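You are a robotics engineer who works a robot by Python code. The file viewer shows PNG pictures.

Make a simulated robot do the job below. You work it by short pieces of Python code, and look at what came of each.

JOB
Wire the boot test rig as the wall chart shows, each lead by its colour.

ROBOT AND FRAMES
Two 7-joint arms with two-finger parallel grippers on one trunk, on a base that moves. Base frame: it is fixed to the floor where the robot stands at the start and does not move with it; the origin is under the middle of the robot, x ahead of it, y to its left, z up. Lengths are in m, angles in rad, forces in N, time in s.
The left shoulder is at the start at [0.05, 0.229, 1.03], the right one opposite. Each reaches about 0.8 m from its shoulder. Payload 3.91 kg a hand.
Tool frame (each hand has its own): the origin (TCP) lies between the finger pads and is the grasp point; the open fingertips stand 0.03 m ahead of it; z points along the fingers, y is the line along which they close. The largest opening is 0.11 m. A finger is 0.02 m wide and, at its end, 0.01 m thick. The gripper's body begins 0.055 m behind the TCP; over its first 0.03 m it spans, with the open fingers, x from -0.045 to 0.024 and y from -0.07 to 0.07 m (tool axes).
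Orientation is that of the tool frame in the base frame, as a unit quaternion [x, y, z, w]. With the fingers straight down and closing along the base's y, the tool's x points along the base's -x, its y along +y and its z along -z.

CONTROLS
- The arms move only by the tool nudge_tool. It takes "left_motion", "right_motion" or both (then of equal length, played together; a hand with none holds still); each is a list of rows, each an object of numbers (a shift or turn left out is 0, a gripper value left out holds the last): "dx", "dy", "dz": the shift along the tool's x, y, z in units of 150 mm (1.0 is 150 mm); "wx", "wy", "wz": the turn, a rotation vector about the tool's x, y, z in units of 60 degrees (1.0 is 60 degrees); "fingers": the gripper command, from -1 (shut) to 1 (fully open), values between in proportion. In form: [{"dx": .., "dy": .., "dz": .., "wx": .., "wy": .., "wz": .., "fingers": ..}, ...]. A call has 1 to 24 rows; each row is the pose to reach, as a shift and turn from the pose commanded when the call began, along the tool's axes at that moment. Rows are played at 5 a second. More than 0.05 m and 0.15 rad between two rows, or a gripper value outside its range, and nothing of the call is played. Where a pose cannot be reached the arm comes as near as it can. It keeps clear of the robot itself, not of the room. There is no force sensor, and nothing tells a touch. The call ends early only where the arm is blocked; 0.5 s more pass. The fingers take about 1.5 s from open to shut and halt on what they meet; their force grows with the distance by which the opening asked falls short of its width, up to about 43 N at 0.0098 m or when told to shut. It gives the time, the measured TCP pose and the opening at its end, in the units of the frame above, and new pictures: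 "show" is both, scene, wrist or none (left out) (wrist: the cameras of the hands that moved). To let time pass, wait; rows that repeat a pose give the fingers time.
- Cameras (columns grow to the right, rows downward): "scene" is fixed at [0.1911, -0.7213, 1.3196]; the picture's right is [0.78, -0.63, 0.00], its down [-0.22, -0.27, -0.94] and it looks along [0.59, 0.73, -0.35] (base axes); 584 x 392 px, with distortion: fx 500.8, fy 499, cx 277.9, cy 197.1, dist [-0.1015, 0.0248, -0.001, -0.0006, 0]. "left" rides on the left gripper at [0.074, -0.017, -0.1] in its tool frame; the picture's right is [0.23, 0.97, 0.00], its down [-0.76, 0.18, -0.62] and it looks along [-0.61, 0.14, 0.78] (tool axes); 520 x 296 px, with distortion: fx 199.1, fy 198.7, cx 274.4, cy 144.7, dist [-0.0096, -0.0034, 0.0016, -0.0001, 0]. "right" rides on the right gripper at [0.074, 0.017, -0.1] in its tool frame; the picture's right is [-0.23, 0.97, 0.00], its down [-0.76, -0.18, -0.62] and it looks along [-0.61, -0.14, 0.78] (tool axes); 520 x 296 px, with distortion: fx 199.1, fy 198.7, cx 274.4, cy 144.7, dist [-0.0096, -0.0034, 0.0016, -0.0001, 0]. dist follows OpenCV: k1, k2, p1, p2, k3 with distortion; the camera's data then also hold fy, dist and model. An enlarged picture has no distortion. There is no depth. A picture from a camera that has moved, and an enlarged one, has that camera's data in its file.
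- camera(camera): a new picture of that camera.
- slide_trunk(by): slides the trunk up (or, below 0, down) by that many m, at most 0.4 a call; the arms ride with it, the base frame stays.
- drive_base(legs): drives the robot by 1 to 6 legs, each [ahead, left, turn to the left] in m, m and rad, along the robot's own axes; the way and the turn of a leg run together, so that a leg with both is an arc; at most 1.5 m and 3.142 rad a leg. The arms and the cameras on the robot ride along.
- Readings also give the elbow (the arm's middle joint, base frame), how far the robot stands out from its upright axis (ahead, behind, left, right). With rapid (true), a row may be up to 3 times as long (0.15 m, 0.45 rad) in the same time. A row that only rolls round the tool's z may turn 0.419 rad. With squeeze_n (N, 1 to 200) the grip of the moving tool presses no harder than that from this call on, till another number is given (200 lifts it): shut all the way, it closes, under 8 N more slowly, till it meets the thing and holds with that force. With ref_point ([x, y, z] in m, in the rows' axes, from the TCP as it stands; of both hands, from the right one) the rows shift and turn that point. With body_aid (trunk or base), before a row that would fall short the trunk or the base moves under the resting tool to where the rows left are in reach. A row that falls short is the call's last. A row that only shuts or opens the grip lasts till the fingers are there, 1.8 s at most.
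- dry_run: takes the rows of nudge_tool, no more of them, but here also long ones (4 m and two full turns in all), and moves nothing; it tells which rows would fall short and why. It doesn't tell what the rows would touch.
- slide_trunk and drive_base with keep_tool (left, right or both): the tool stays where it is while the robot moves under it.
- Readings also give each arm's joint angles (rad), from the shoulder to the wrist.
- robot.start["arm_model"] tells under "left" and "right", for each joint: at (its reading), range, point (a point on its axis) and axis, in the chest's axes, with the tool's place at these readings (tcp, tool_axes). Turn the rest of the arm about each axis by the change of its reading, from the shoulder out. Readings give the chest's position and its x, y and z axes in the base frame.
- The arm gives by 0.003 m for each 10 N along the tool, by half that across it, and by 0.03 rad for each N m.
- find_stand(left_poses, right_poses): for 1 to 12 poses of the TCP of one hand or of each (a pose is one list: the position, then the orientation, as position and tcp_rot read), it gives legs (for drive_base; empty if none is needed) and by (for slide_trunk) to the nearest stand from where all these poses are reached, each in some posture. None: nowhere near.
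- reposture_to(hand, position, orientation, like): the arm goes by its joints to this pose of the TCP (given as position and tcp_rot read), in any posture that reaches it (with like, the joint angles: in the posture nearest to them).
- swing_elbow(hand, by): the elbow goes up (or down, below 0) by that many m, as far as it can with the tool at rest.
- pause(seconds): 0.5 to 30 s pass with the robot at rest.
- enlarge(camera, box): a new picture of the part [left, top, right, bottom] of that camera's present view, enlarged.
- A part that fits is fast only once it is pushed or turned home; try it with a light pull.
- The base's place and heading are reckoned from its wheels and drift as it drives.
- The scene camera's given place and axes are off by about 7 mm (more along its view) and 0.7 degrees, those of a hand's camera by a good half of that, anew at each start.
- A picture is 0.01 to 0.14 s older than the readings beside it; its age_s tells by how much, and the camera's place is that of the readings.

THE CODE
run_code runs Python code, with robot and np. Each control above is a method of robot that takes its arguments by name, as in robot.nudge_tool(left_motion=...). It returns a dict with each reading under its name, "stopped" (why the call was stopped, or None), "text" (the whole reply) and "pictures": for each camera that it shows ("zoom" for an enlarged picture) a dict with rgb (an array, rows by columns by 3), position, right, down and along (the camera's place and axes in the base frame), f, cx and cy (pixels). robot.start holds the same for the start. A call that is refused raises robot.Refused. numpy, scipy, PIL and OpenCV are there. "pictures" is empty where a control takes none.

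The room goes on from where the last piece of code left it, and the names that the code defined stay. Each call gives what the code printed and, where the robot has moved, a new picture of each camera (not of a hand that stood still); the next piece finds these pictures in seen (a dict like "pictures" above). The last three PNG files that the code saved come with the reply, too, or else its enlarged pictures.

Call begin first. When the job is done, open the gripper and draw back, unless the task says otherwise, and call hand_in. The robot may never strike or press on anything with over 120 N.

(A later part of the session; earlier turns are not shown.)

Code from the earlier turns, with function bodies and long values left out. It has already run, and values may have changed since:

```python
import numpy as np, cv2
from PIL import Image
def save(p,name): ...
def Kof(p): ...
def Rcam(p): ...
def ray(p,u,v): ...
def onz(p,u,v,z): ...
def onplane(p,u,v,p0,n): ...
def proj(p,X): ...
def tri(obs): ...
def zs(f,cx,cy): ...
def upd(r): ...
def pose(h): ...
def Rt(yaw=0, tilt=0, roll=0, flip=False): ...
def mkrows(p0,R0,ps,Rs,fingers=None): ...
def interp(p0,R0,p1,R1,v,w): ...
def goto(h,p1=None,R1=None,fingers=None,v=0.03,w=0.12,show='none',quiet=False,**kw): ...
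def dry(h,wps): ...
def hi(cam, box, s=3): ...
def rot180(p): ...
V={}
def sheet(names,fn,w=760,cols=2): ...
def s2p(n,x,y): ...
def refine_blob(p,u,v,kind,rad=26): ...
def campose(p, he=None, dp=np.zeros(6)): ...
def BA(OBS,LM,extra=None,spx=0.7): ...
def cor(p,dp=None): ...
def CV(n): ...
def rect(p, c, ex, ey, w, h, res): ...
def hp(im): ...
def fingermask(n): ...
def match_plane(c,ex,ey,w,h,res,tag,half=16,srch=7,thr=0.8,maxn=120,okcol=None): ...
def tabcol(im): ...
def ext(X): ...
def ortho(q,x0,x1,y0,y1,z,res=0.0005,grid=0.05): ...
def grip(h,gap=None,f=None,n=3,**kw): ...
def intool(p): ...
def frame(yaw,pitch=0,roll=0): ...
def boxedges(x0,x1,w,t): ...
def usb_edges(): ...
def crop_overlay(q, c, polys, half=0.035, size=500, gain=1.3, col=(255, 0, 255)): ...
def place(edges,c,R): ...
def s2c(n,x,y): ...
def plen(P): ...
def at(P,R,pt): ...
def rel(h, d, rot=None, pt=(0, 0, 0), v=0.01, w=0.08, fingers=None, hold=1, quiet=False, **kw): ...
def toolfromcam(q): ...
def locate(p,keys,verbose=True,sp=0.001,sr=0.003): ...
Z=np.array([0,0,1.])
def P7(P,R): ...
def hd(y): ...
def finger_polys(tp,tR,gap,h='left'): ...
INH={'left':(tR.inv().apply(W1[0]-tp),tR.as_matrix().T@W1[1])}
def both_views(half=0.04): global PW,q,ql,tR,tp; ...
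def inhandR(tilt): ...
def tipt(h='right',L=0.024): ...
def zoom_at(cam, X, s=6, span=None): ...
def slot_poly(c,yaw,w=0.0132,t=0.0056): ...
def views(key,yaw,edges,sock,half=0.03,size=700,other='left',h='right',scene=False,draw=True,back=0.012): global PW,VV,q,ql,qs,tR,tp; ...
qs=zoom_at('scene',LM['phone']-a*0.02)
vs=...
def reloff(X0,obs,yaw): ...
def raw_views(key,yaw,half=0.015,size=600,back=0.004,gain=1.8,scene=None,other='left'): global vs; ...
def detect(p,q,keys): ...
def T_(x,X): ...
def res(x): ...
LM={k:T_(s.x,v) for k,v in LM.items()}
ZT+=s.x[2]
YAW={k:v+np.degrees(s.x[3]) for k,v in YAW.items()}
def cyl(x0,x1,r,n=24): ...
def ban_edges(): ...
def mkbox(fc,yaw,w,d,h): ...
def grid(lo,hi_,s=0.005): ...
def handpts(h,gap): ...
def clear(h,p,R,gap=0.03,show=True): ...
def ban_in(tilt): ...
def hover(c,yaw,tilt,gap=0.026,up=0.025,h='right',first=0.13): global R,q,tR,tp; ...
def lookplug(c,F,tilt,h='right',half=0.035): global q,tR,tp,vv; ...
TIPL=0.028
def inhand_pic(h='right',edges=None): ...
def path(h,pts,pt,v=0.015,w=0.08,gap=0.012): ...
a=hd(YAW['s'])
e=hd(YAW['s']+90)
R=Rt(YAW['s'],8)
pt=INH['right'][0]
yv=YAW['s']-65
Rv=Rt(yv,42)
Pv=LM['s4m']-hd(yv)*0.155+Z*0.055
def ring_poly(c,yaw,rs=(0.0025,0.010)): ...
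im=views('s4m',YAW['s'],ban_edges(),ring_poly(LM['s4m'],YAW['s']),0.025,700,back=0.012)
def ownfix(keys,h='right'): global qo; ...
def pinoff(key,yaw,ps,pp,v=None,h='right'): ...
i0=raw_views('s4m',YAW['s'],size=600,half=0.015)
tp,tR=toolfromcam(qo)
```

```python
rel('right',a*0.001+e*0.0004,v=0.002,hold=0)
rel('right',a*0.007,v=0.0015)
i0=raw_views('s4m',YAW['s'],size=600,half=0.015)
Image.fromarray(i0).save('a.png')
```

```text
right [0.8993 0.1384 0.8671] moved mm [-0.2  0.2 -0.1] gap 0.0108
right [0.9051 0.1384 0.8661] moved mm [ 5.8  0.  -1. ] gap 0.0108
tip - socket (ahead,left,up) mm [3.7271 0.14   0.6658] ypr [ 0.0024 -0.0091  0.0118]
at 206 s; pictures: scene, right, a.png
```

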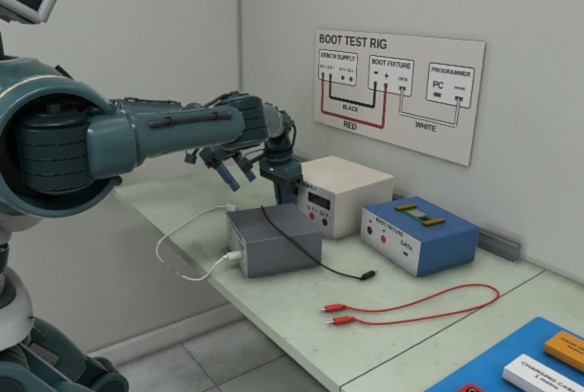

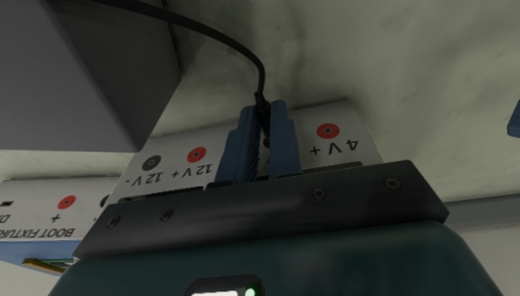

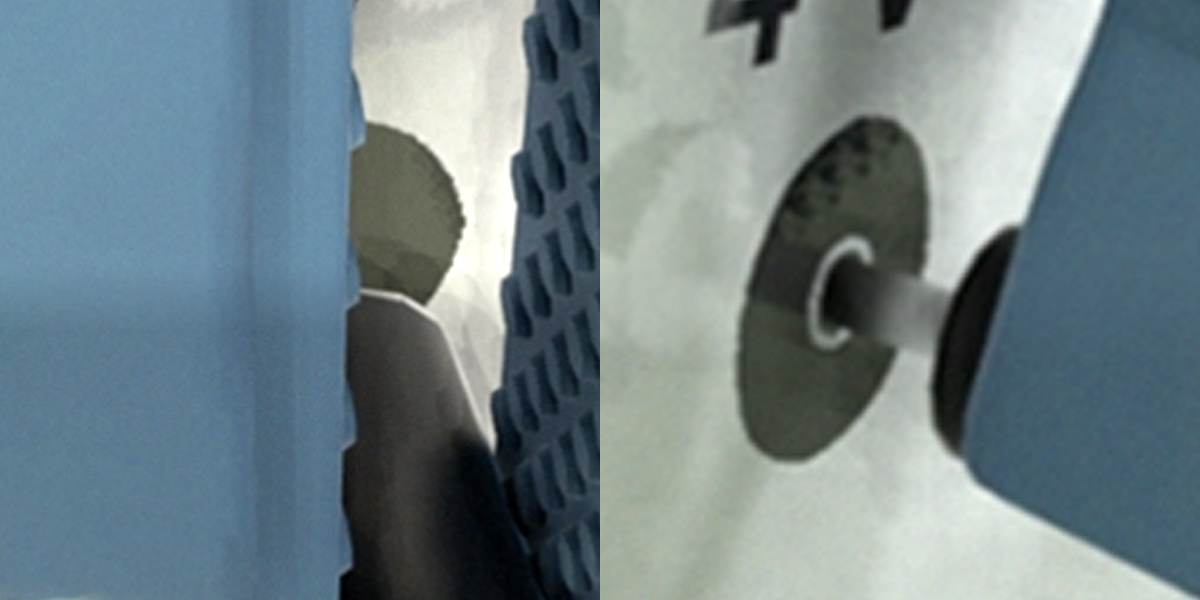

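```python
rel('right',a*0.009,v=0.0015,hold=2)
i0=raw_views('s4m',YAW['s'],size=600,half=0.018,back=0.008)
Image.fromarray(i0).save('a.png')
```

```text
right [0.9117 0.1393 0.8666] moved mm [6.6 0.9 0.5] gap 0.0108
tip - socket (ahead,left,up) mm [9.4321 0.6389 0.2467] ypr [-0.0227  0.1738  0.0472]
at 208 s; pictures: scene, right, a.png
```

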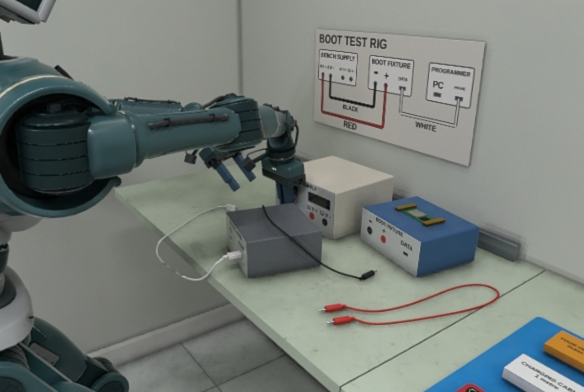

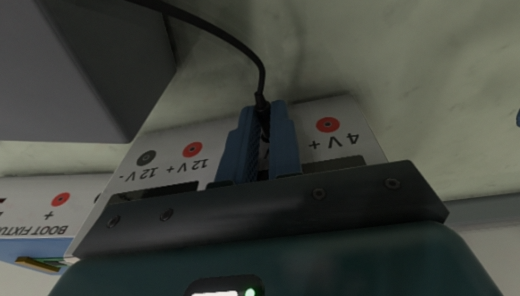

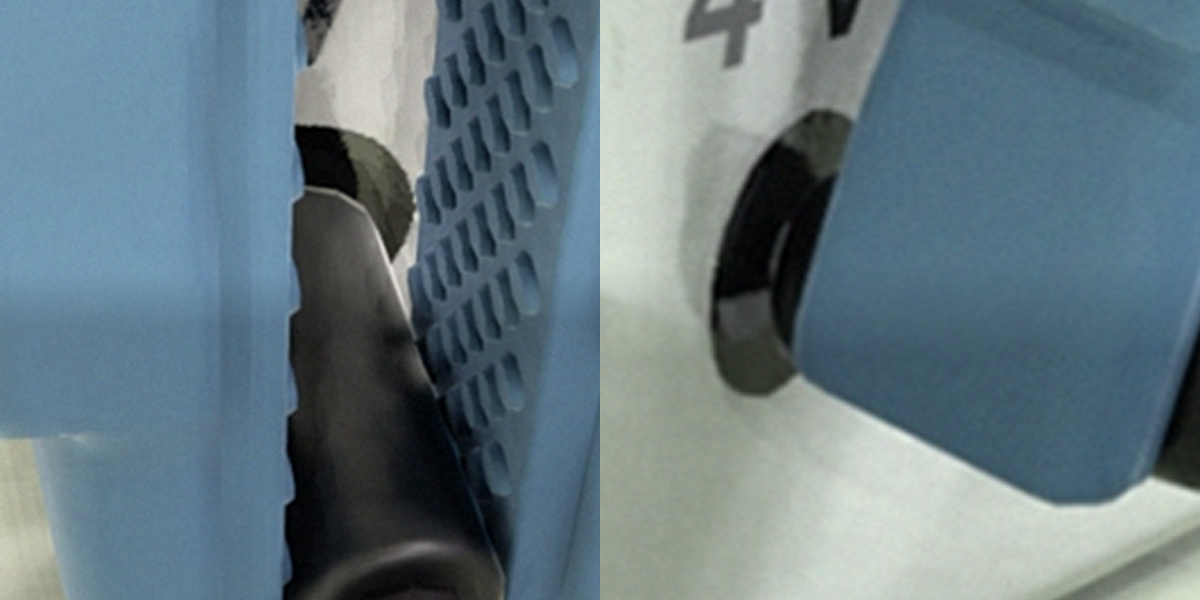

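```python
def depth(key,yaw,keys):
    ownfix(keys); tp,tR=toolfromcam(qo); d=frame(yaw).T@(tp+tR.apply(tipt('right',TIPL))-LM[key])*1e3; print('tip in socket frame',np.round(d,2)); return d
depth('s4m',YAW['s'],['s4p','s12p'])
rel('right',a*0.0035,v=0.0012,hold=2)
depth('s4m',YAW['s'],['s4p','s12p'])
i0=raw_views('s4m',YAW['s'],size=600,half=0.018,back=0.008)
Image.fromarray(i0).save('a.png')
```

```text
s4p outside
locate ['s12p'] [ 1.2  0.5  0.7 -0.4 -0.4  0.9] [-0.1 -0.2]
tip in socket frame [10.62  1.07  0.98]
right [0.9152 0.1382 0.8668] moved mm [ 3.5 -1.1  0.2] gap 0.0108
s4p outside
locate ['s12p'] [ 0.6  0.9 -0.2  0.3 -0.1  0.5] [-0.1 -0. ]
tip in socket frame [12.91  1.06  0.96]
tip - socket (ahead,left,up) mm [12.3261  0.1551  1.1218] ypr [ 0.0644  0.3007 -0.0822]
at 209 s; pictures: scene, a.png
```

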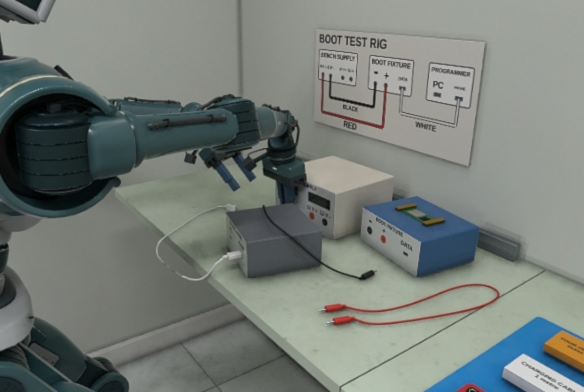

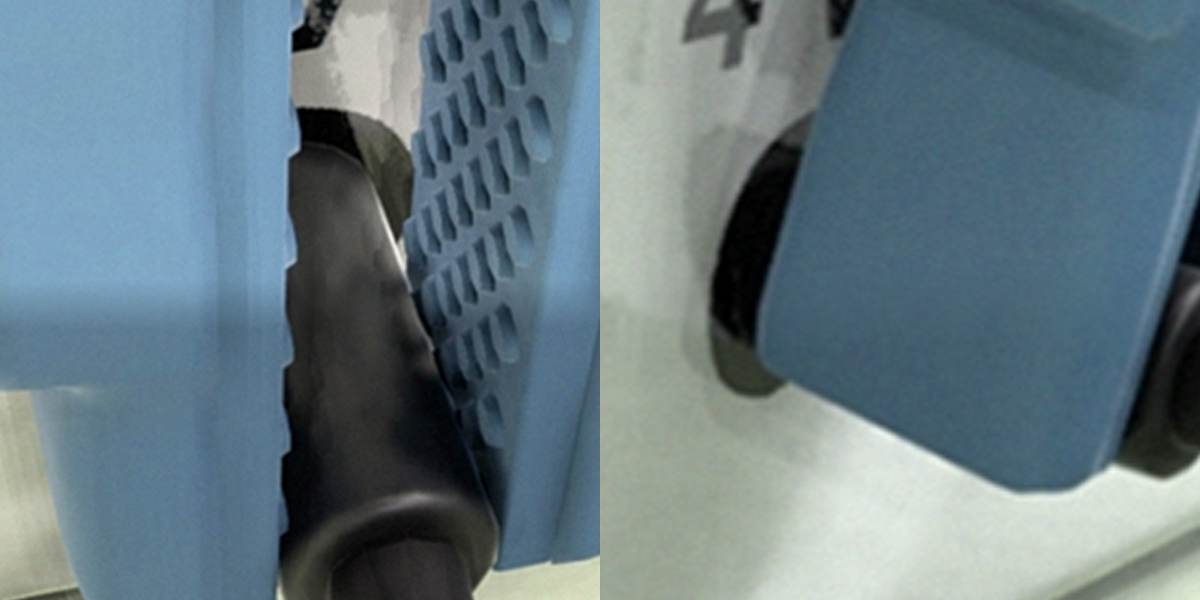

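```python
def rv(key,yaw,**k): return raw_views(key,yaw,size=450,half=0.018,back=0.008,**k)
i0=rv('s4m',YAW['s'])
rel('right',a*0.002,v=0.001,hold=2)
i1=rv('s4m',YAW['s'])
Image.fromarray(np.vstack([i0,i1])).save('a.png')
```

```text
tip - socket (ahead,left,up) mm [12.3261  0.1551  1.1218] ypr [ 0.0644  0.3007 -0.0822]
right [0.9154 0.1383 0.8669] moved mm [0.2 0.1 0.1] gap 0.0108
tip - socket (ahead,left,up) mm [12.4396  1.1671 -0.092 ] ypr [-0.0165  0.6532 -0.1527]
at 210 s; pictures: scene, a.png
```

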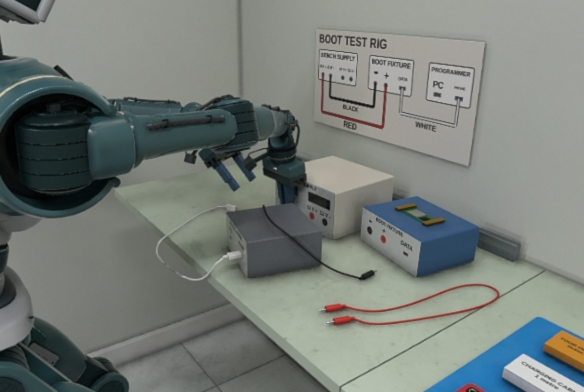

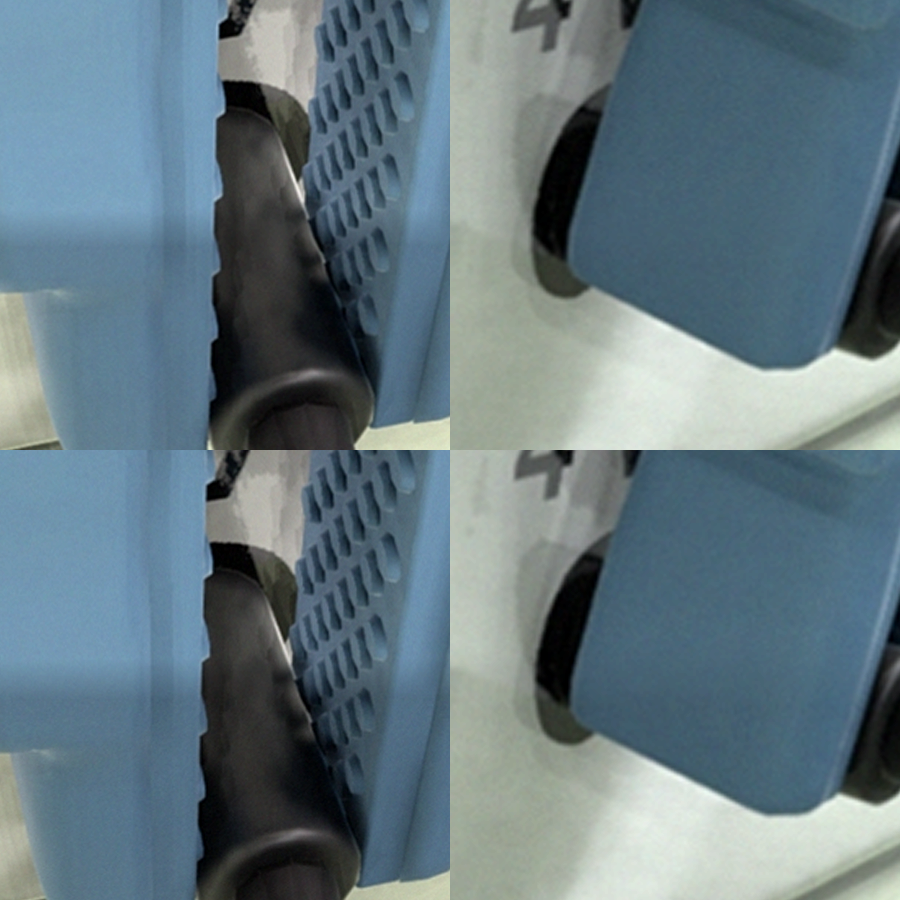

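```python
def release_test(a,unload=0.0065,gap=0.018):
    rel('right',-a*unload,v=0.002,hold=1)
    print(grip('right',gap,n=3)); print(grip('right',f=-1,n=3,squeeze_n=2))
    rel('right',-a*0.005,v=0.001,hold=2)
    print(grip('right',gap+0.004,n=3,squeeze_n=200))
    rel('right',Z*0.035-a*0.006,v=0.007)
release_test(a)
def seat(key,yaw,edges,cams,half=0.025,size=600):
    ims=[]; c=LM[key]-hd(yaw)*0.014
    for cam in cams:
        qq=cor(zoom_at(cam,c)); v=crop_overlay(qq,c,[],half,size)[1]; im=v['rgb'].astype(float)
        ims.append(np.clip(255*(im/255)**0.65*1.15,0,255).astype(np.uint8))
    return np.hstack(ims)
Image.fromarray(seat('s4m',YAW['s'],None,['right','left'])).save('a.png')
```

```text
right [0.915  0.1382 0.8665] moved mm [-0.4 -0.1 -0.4] gap 0.0108
0.0179
0.0122
right [0.9134 0.1377 0.8665] moved mm [-2.7 -0.1  1.1] gap 0.0118
0.0219
right [0.9052 0.1392 0.8996] moved mm [-4.6  1.4 32.8] gap 0.0219
at 218 s; pictures: scene, right, a.png
```

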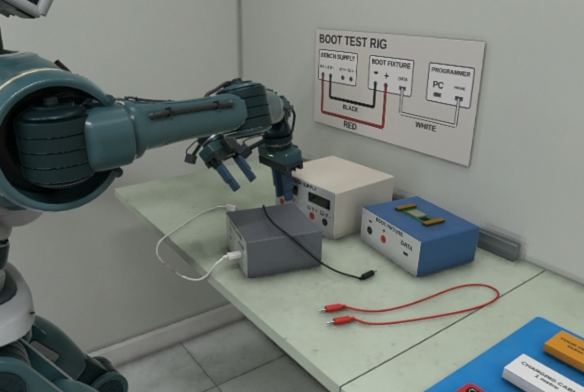

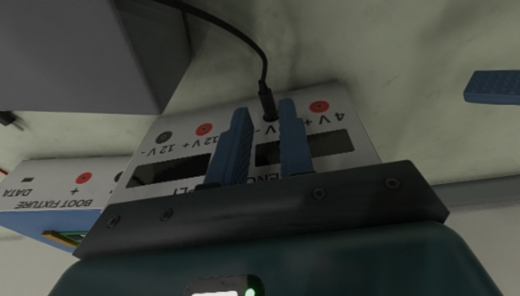

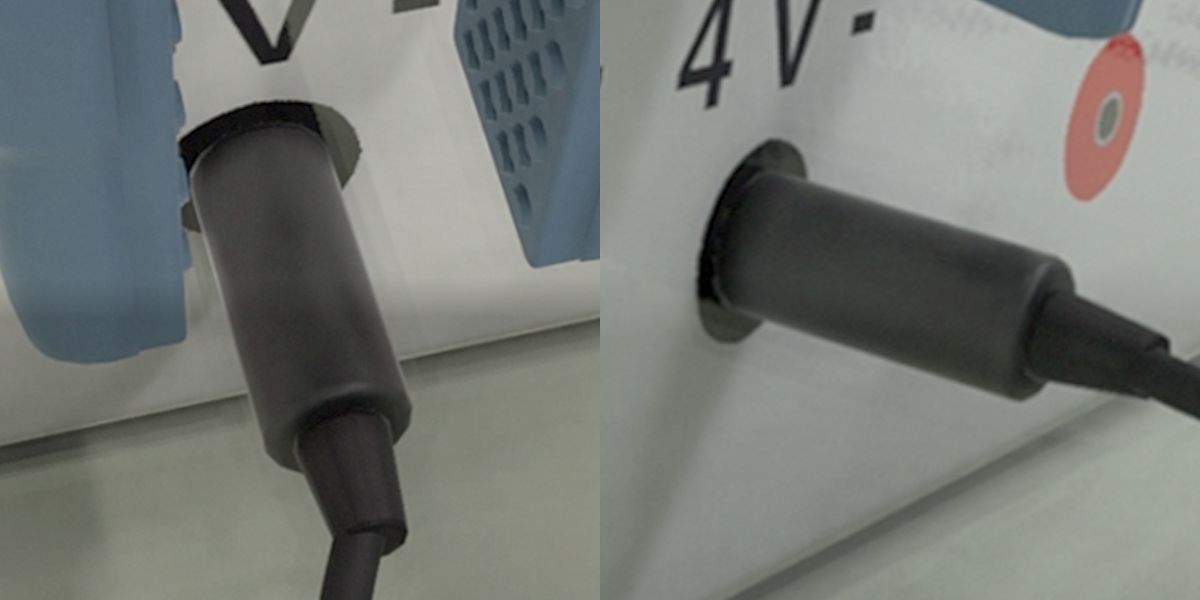

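```python
goto('left',[0.78,0.36,1.0],Rt(-60,30),v=0.02)
rel('right',Z*0.05-a*0.02,v=0.012)
goto('right',[0.84,-0.16,0.95],Rt(-15,8),v=0.025,fingers=0.5)
V['Rd']=rot180(hi('right',[150,0,400,195],3)); q=locate(V['Rd'],['fm','fp','data']); save(q,'a.png')
```

```text
left [0.7806 0.3589 0.9992] err mm [ 0.6 -1.1 -0.8] deg 0.18 gap 0.0695 q [ 1.43  1.09 -1.34  1.87  1.69 -1.18 -0.3 ]
right [0.8856 0.139  0.9507] moved mm [-19.9   0.   50.9] gap 0.0219
right [ 0.8386 -0.1584  0.9496] err mm [-1.4  1.6 -0.4] deg 0.14 gap 0.0821 q [ 1.83  0.84 -2.    1.52  1.65 -1.26  0.92]
fm touches
locate ['fp', 'data'] [ 1.1 -1.5 -1.3 -1.2  0.2 -2. ] [ 2.1 -0.6 -1.9  0.6]
at 225 s; pictures: scene, right, left, a.png
```

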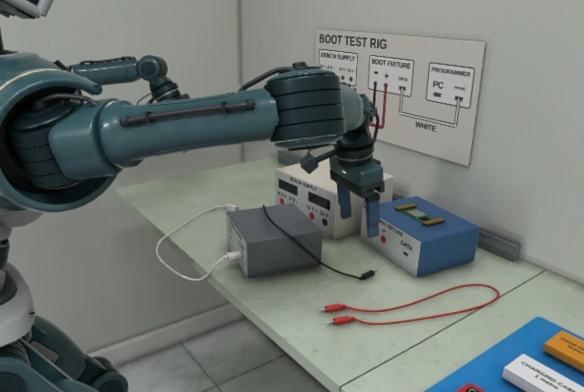

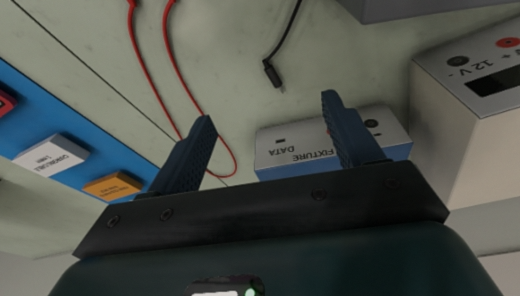

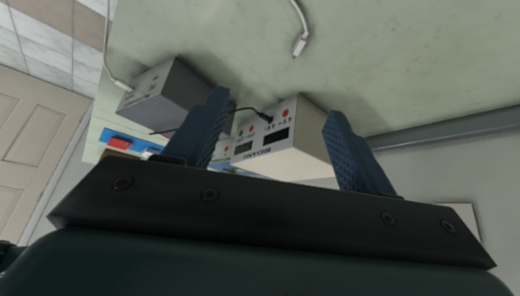

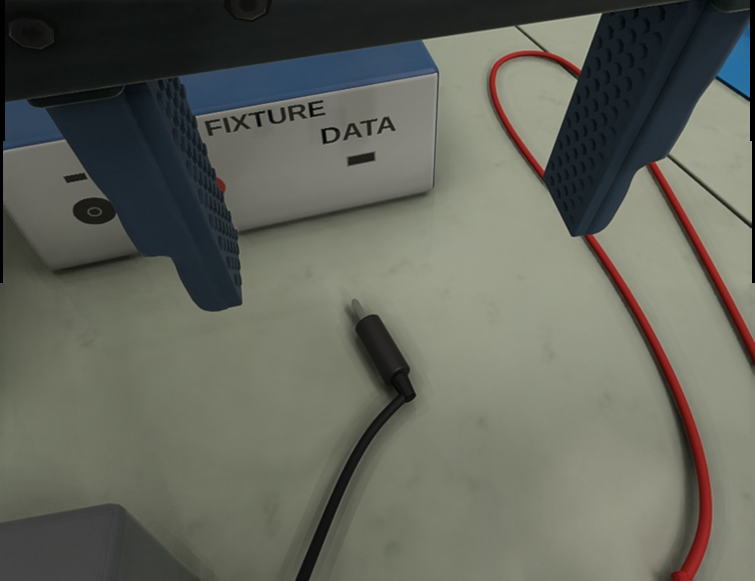

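```python
def plug_from(q,tip,rear):
    t=onz(q,*tip,ZT+0.006); r_=onz(q,*rear,ZT+0.006); ax=t-r_; L=np.linalg.norm(ax); yaw=np.degrees(np.arctan2(ax[1],ax[0])); c=t-ax/L*0.028
    print('plug',c,'yaw',yaw,'len',L); return c,yaw
q=locate(V['Rd'],['data'])
c,yaw=plug_from(q,(354,300),(408,396)); BB_=(c,frame(yaw))
R=Rt(yaw,8); clear('right',at(c,R,ban_in(8)[0]),R,0.026)
hover(c,yaw,8,first=0.10)
Image.fromarray(lookplug(*BB_,8)).save('a.png')
```

```text
locate ['data'] [-0.1 -0.2  0.  -0.2  0.1 -0.2] [ 0.1 -0. ]
plug [ 0.8712 -0.1655  0.8067] yaw -0.35661998238929205 len 0.05016796392661819
fing-table:0.7 body-prog:18.4
right [ 0.8646 -0.1664  0.9319] err mm [-0.9359 -0.9234 -0.5945] deg 0.14 gap 0.0263 q [ 1.76  0.79 -1.96  1.37  1.68 -1.23  0.56]
right [ 0.8663 -0.1667  0.8589] err mm [ 0.7641 -1.2234  1.4055] deg 0.24 gap 0.0263 q [ 1.6   0.75 -1.98  1.3   1.62 -1.08  0.56]
grasp pt - plug: cam [ 0.5874 -2.5875 25.632 ] reading [ 0.7311 -1.2102 26.3983]
at 228 s; pictures: scene, right, a.png
```

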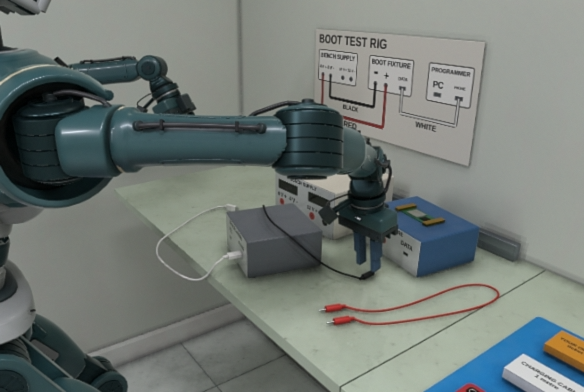

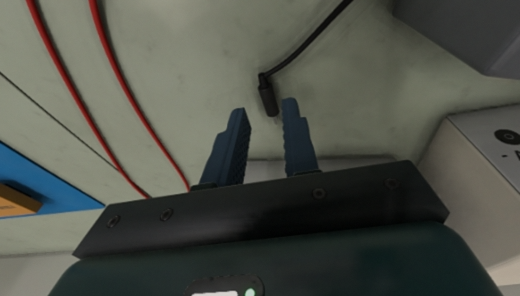

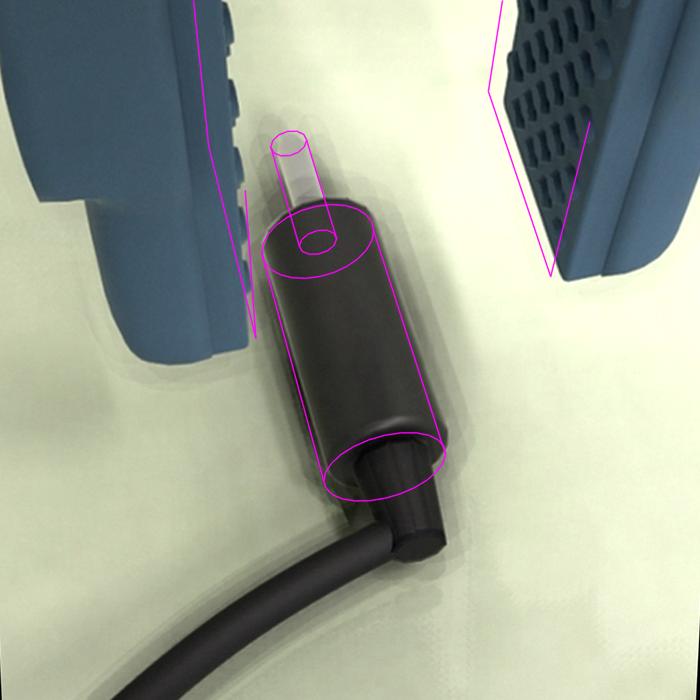

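```python
def descend_grab(d,c,F,tilt=8):
    rel('right',[d[0],d[1],-0.012],v=0.005,hold=0)
    rel('right',[0,0,d[2]+0.012],v=0.004)
    i0=lookplug(c,F,tilt)
    print(grip('right',0.017,n=2)); print(grip('right',f=-1,n=4))
    rel('right',[0,0,0.02],v=0.005)
    INH['right']=ban_in(tilt)
    Image.fromarray(np.hstack([i0,inhand_pic()])).save('a.png')
descend_grab([-0.0003,0.0023,-0.026],*BB_)
a=hd(YAW['f']); e=hd(YAW['f']+90); pt=INH['right'][0]
for roll in (8,12,16):
    R=Rt(YAW['f'],8,roll); print(roll); clear('right',at(LM['fm']-a*0.014,R,pt),R,0.022); clear('right',at(LM['fm']-a*0.04,R,pt),R,0.022)
```

```text
right [ 0.866  -0.1649  0.8466] moved mm [ -0.3   1.8 -12.3] gap 0.0263
right [ 0.8653 -0.1634  0.8309] moved mm [ -0.7   1.5 -15.7] gap 0.0263
grasp pt - plug: cam [-1.2615  0.7256 -1.4878] reading [-0.288   2.0222 -1.6057]
0.0175
0.0109
right [ 0.8647 -0.1629  0.8531] moved mm [-0.7  0.5 22.2] gap 0.0109
8
fing-fix:5.5 body-sup:7.0 body-fix:27.1
fing-sup:25.5 body-sup:9.0
12
fing-fix:5.5 body-sup:11.6 body-fix:21.3
fing-sup:27.0 body-sup:13.4 body-fix:25.4
16
fing-table:28.9 fing-fix:5.5 body-sup:16.8 body-fix:15.2
fing-table:28.9 fing-sup:28.5 body-sup:18.1 body-fix:19.7
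at 233 s; pictures: scene, right, a.png
```

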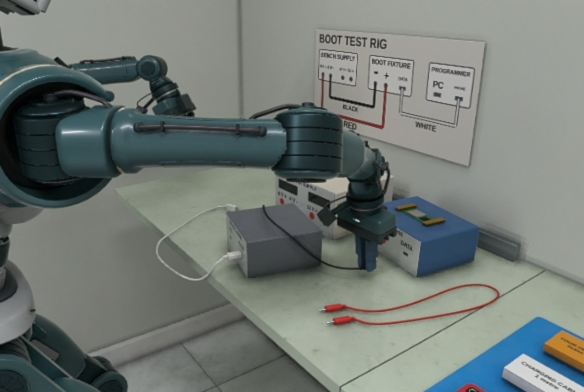

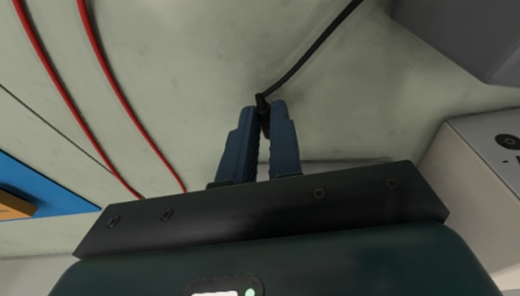

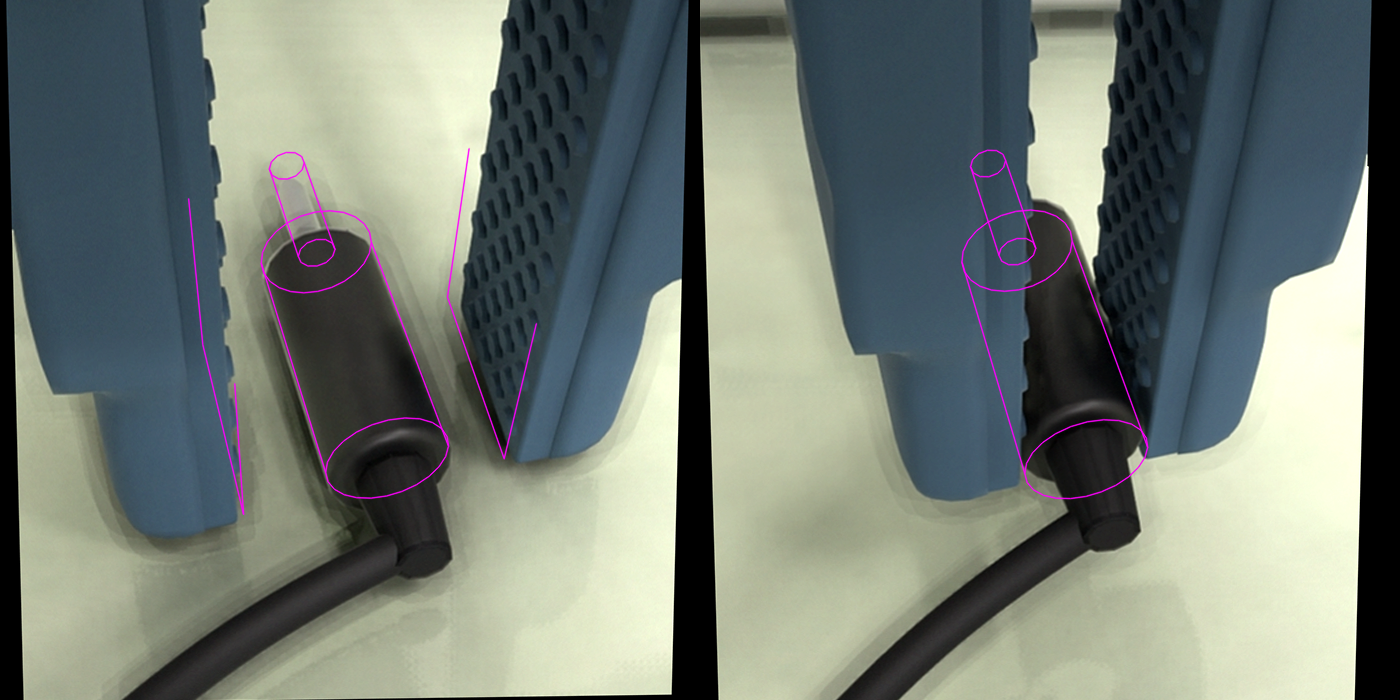

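```python
c_,Ri=INH['right']; INH['right']=(c_+Ri[:,0]*0.0007+Ri[:,2]*0.0009,Ri); pt=INH['right'][0]; print(Ri)
R=Rt(YAW['f'],8,13)
path('right',[([0.885,-0.14,0.85],Rt(-8,8,8)),([0.925,-0.085,0.848],R),(LM['fm']-a*(0.028+0.008),R)],pt,v=0.01)
def scene_view(key,half=0.02,size=700,ctr=None):
    global vs,qs
    X=LM[key]+SOFF; qs=zoom_at('scene',X); im,vs=crop_overlay(qs,X-a*0.006 if ctr is None else ctr,[],half,size)
    im=vs['rgb'].astype(float); return np.clip(im*min(2.5,215/np.percentile(im,92)),0,255).astype(np.uint8)
SOFF=onplane(zs(1734.4,-210.1,60.1),157,207,LM['fp'],a)-LM['fp']; print(SOFF)
def ownfix(keys,h='right',box=[60,100,420,190]):
    global qo
    p=rot180(hi(h,box,3)); qo=locate(p,keys); return qo
depth('fm',YAW['f'],['fp','data'])
Image.fromarray(scene_view('fm',0.03)).save('a.png'); save(qo,'b.png')
```

```text
[[-0.9903  0.     -0.1392]
 [ 0.      1.      0.    ]
 [ 0.1392  0.     -0.9903]]
right [ 0.8795 -0.1435  0.8741] err mm [ 1.2474 -0.9482 -0.5623] deg 0.11 gap 0.0109 q [ 1.57  0.75 -1.88  1.27  1.69 -1.08  0.65]
right [ 0.9176 -0.0885  0.8719] err mm [ 0.0726  0.4462 -0.3663] deg 0.25 gap 0.0109 q [ 1.51  0.58 -1.82  1.08  1.74 -1.05  0.72]
right [ 0.9349 -0.0701  0.8648] err mm [-1.2014 -0.3037  0.0842] deg 0.51 gap 0.0109 q [ 1.48  0.48 -1.82  0.93  1.79 -1.04  0.66]
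[0.0014 0.0056 0.0253]
fp touches
data outside
tip in socket frame [-10.14  -1.5   -1.31]
at 237 s; pictures: scene, right, a.png, b.png
```

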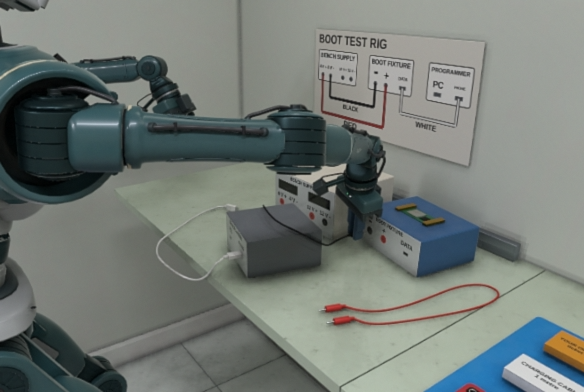

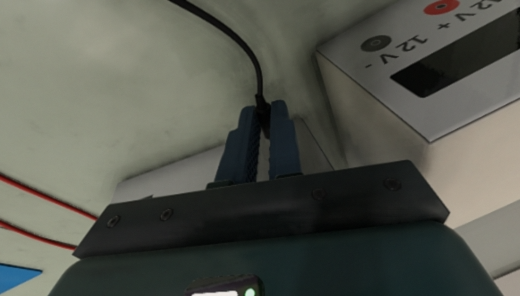

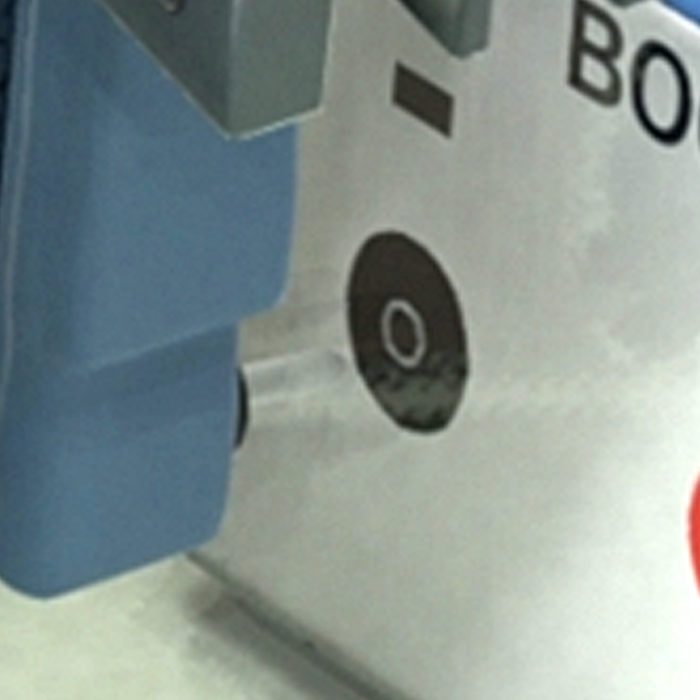

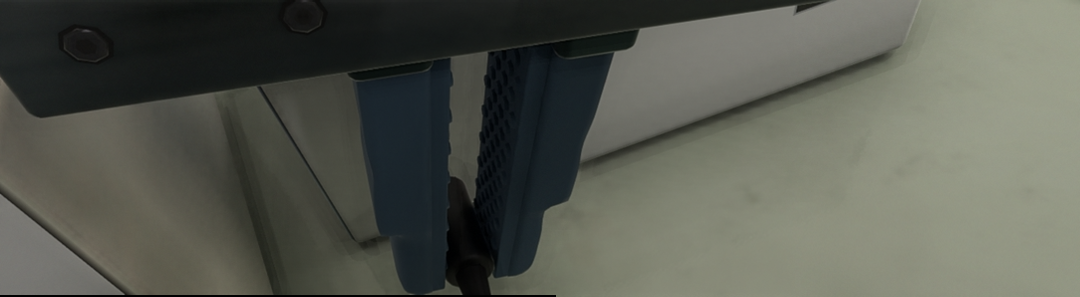

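```python
rel('right',a*0.005+e*0.0008,v=0.002)
ownfix(['s12m'],box=[240,0,420,190]); tp,tR=toolfromcam(qo); print(frame(YAW['f']).T@(tp+tR.apply(tipt('right',TIPL))-LM['fm'])*1e3)
def own_overlay(key,yaw,edges,sock,half=0.018,size=700):
    global vo
    p=rot180(hi('right',[225,90,311,189],6)); 
    for k in('position','right','down','along'): p[k]=qo[k]
    tp,tR=toolfromcam(p); PW=(tp+tR.apply(INH['right'][0]),tR.as_matrix()@INH['right'][1])
    im,vo=crop_overlay(p,LM[key]-hd(yaw)*0.008,place(edges,*PW)+sock,half,size,2.2); return im
Image.fromarray(np.hstack([own_overlay('fm',YAW['f'],ban_edges(),ring_poly(LM['fm'],YAW['f'],(0.0025,0.009))),scene_view('fm',0.018)])).save('a.png')
```

```text
right [ 0.941  -0.0705  0.8651] moved mm [ 6.1 -0.4  0.3] gap 0.0109
locate ['s12m'] [ 1.2 -0.2  0.7  0.5 -0.2 -1. ] [-0.1 -0.2]
[-3.1605 -0.8935  0.5945]
at 238 s; pictures: scene, right, a.png
```

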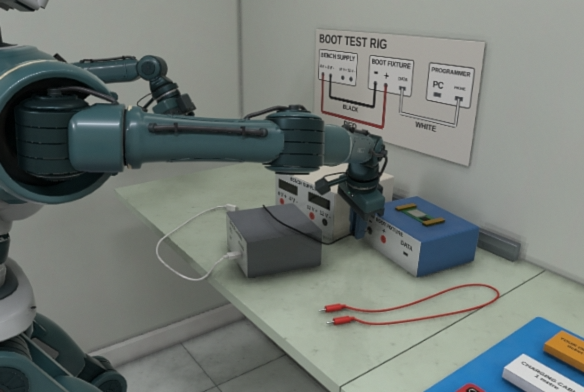

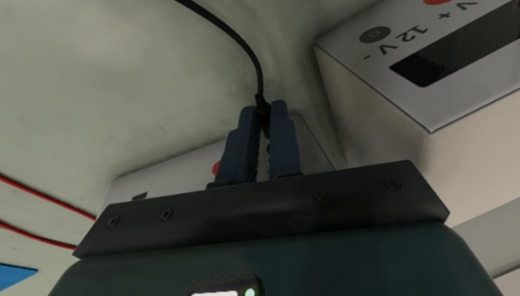

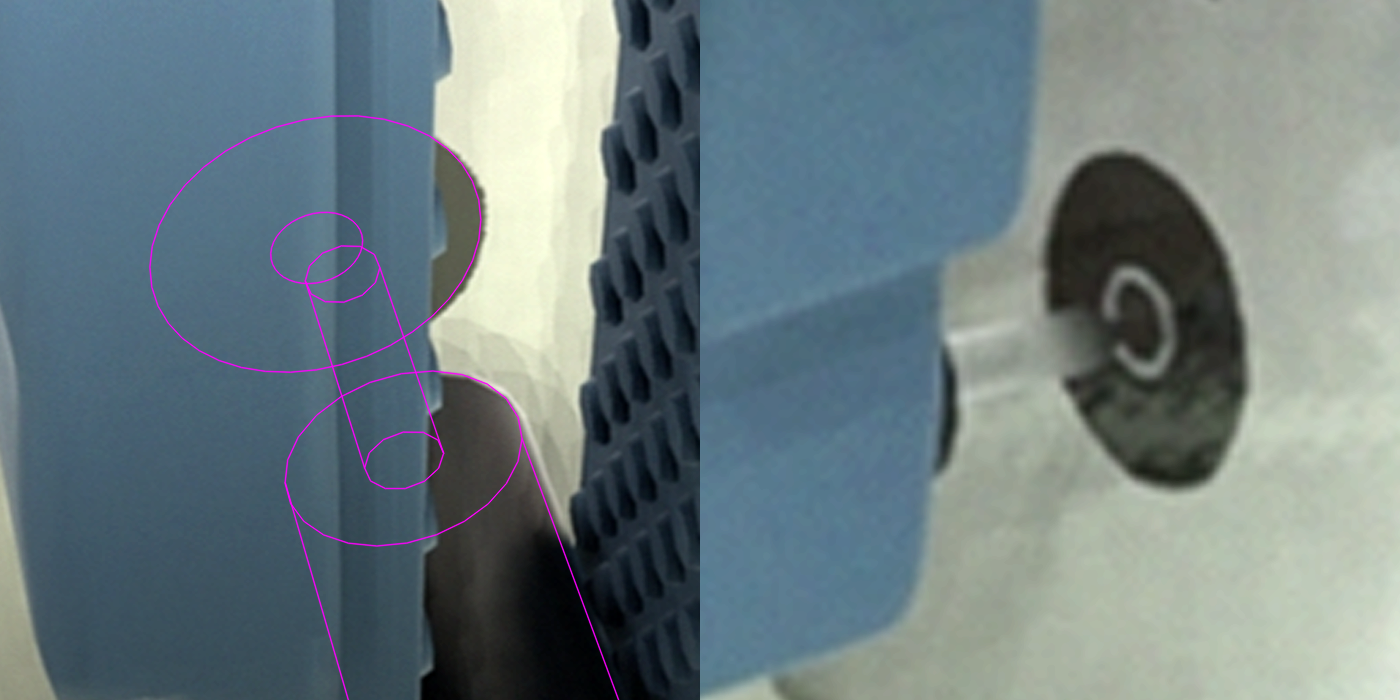

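```python
X=LM['fm']+SOFF; d=proj(vs,X)-proj(vs,X-a*0.01); print('axis slope',d[1]/d[0],d)
tp,tR=toolfromcam(qo); T=tp+tR.apply(tipt('right',TIPL))
D=reloff(LM['fm'],[(vo,proj(vo,LM['fm'])+[3,0],proj(vo,T)+[0,3]),(vs,(446,320),(421,334))],YAW['f'])
im=cv2.GaussianBlur(vs['rgb'].astype(np.float32),(0,0),3)[230:450,220:500]; lo,hi_=im.min(),im.max()
Image.fromarray(cv2.resize(np.clip((im-lo)/(hi_-lo),0,1)**0.8*255,None,fx=3,fy=3).astype(np.uint8)).save('a.png')
```

```text
axis slope -0.2276321422487989 [159.0863 -36.2132]
offset ahead,left,up mm [-2.19 -0.68 -0.22] res [0.18 0.18]
at 238 s; pictures: a.png
```

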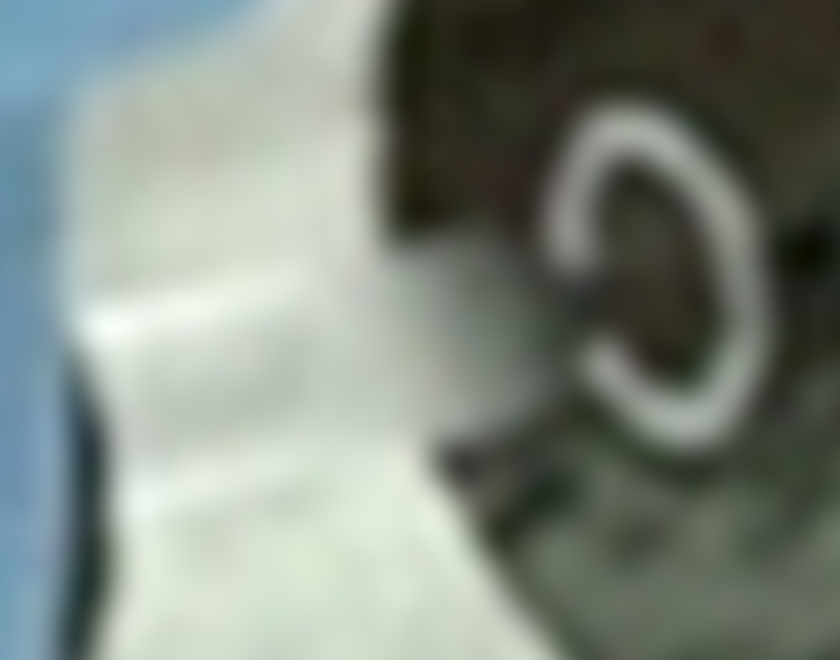

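```python
rel('right',a*0.0012+e*0.0007,v=0.002,hold=0)
rel('right',a*0.007,v=0.0015)
def fixdepth(key,yaw,keys,box):
    ownfix(keys,box=box); tp,tR=toolfromcam(qo); print('tip in socket frame',np.round(frame(yaw).T@(tp+tR.apply(tipt('right',TIPL))-LM[key])*1e3,2))
fixdepth('fm',YAW['f'],['s12m'],[240,0,420,190])
Image.fromarray(np.hstack([own_overlay('fm',YAW['f'],ban_edges(),ring_poly(LM['fm'],YAW['f'],(0.0025,0.009))),scene_view('fm',0.018)])).save('a.png')
```

```text
right [ 0.9411 -0.0698  0.8662] moved mm [0.1 0.7 1.1] gap 0.0109
right [ 0.9481 -0.0708  0.8662] moved mm [ 7. -1.  0.] gap 0.0109
s12m outside
tip in socket frame [3.63 0.84 1.04]
at 240 s; pictures: scene, right, a.png
```

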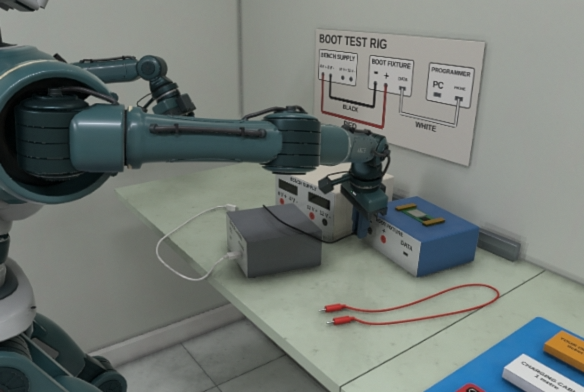

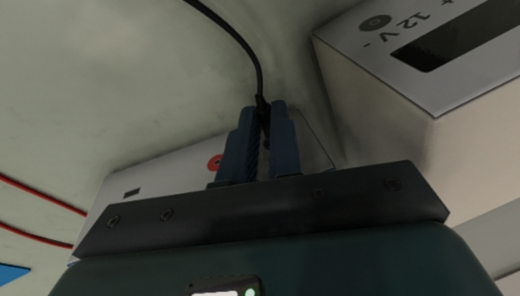

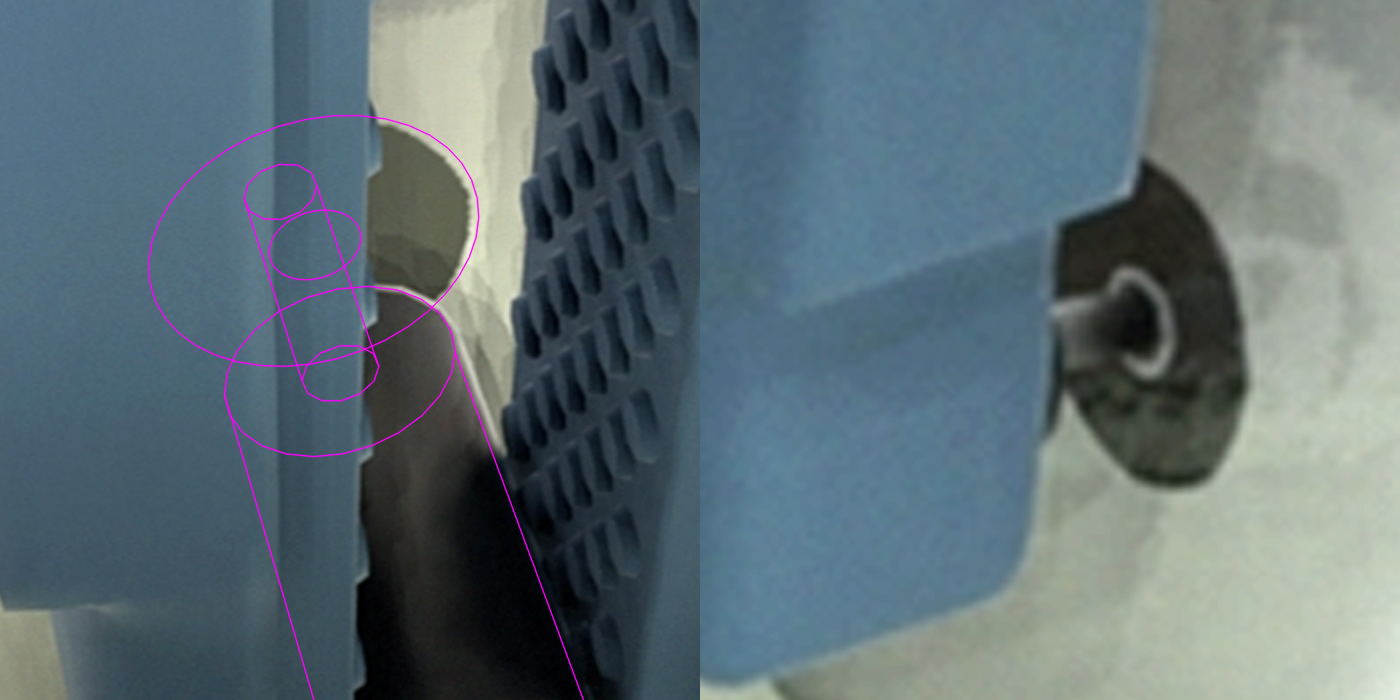

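```python
rel('right',a*0.0128,v=0.0015,hold=2)
def ov(key,yaw):
    global qo
    qo=cor(rot180(hi('right',[225,90,311,139],6)))
    return np.hstack([own_overlay(key,yaw,[],[],size=500),scene_view(key,0.018,500)])
i0=ov('fm',YAW['f'])
rel('right',a*0.0015,v=0.001,hold=2)
i1=ov('fm',YAW['f'])
Image.fromarray(np.vstack([i0,i1])).save('a.png')
```

```text
right [ 0.9573 -0.0745  0.8647] moved mm [ 9.2 -3.7 -1.5] gap 0.0109
right [ 0.9576 -0.0741  0.8656] moved mm [0.3 0.4 0.9] gap 0.0109
at 243 s; pictures: scene, right, a.png
```

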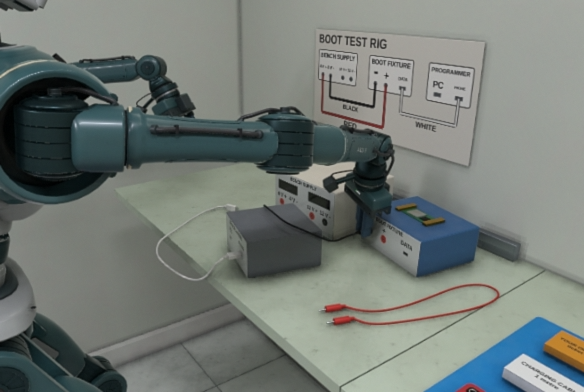

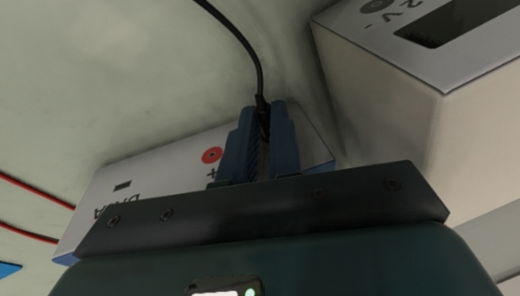

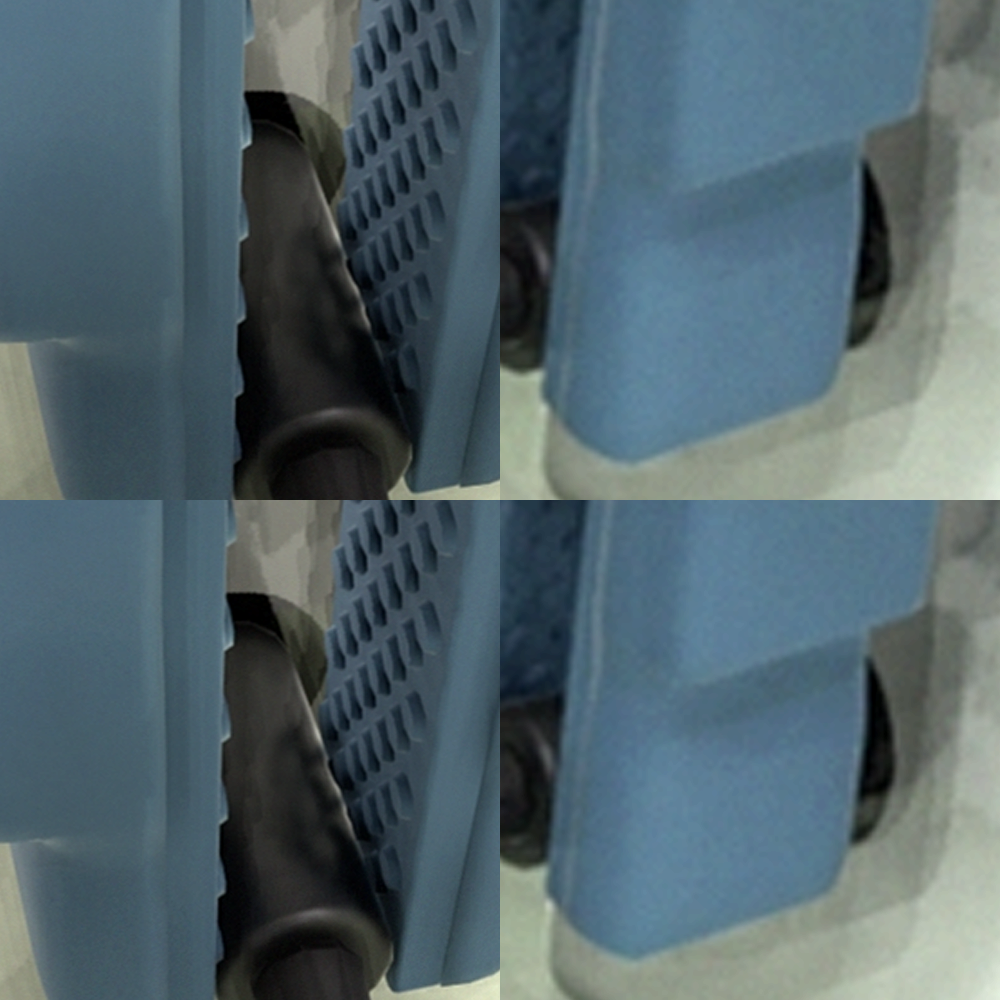

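```python
release_test(a,0.006)
rel('right',Z*0.02-a*0.02-e*0.01,v=0.01)
Image.fromarray(np.hstack([seat('fm',YAW['f'],None,['right']),scene_view('fm',0.025,600,LM['fm']+SOFF-a*0.014)])).save('a.png')
```

```text
right [ 0.9573 -0.074   0.8651] moved mm [-0.3  0.1 -0.5] gap 0.0109
0.0179
0.0118
right [ 0.9547 -0.0724  0.8664] moved mm [-2.7  1.9  0.9] gap 0.0121
0.0219
right [ 0.9472 -0.0722  0.8998] moved mm [-5.6  0.2 34.5] gap 0.0219
right [ 0.9246 -0.0767  0.9213] moved mm [-22.6  -4.5  21.5] gap 0.0219
at 252 s; pictures: scene, right, a.png
```

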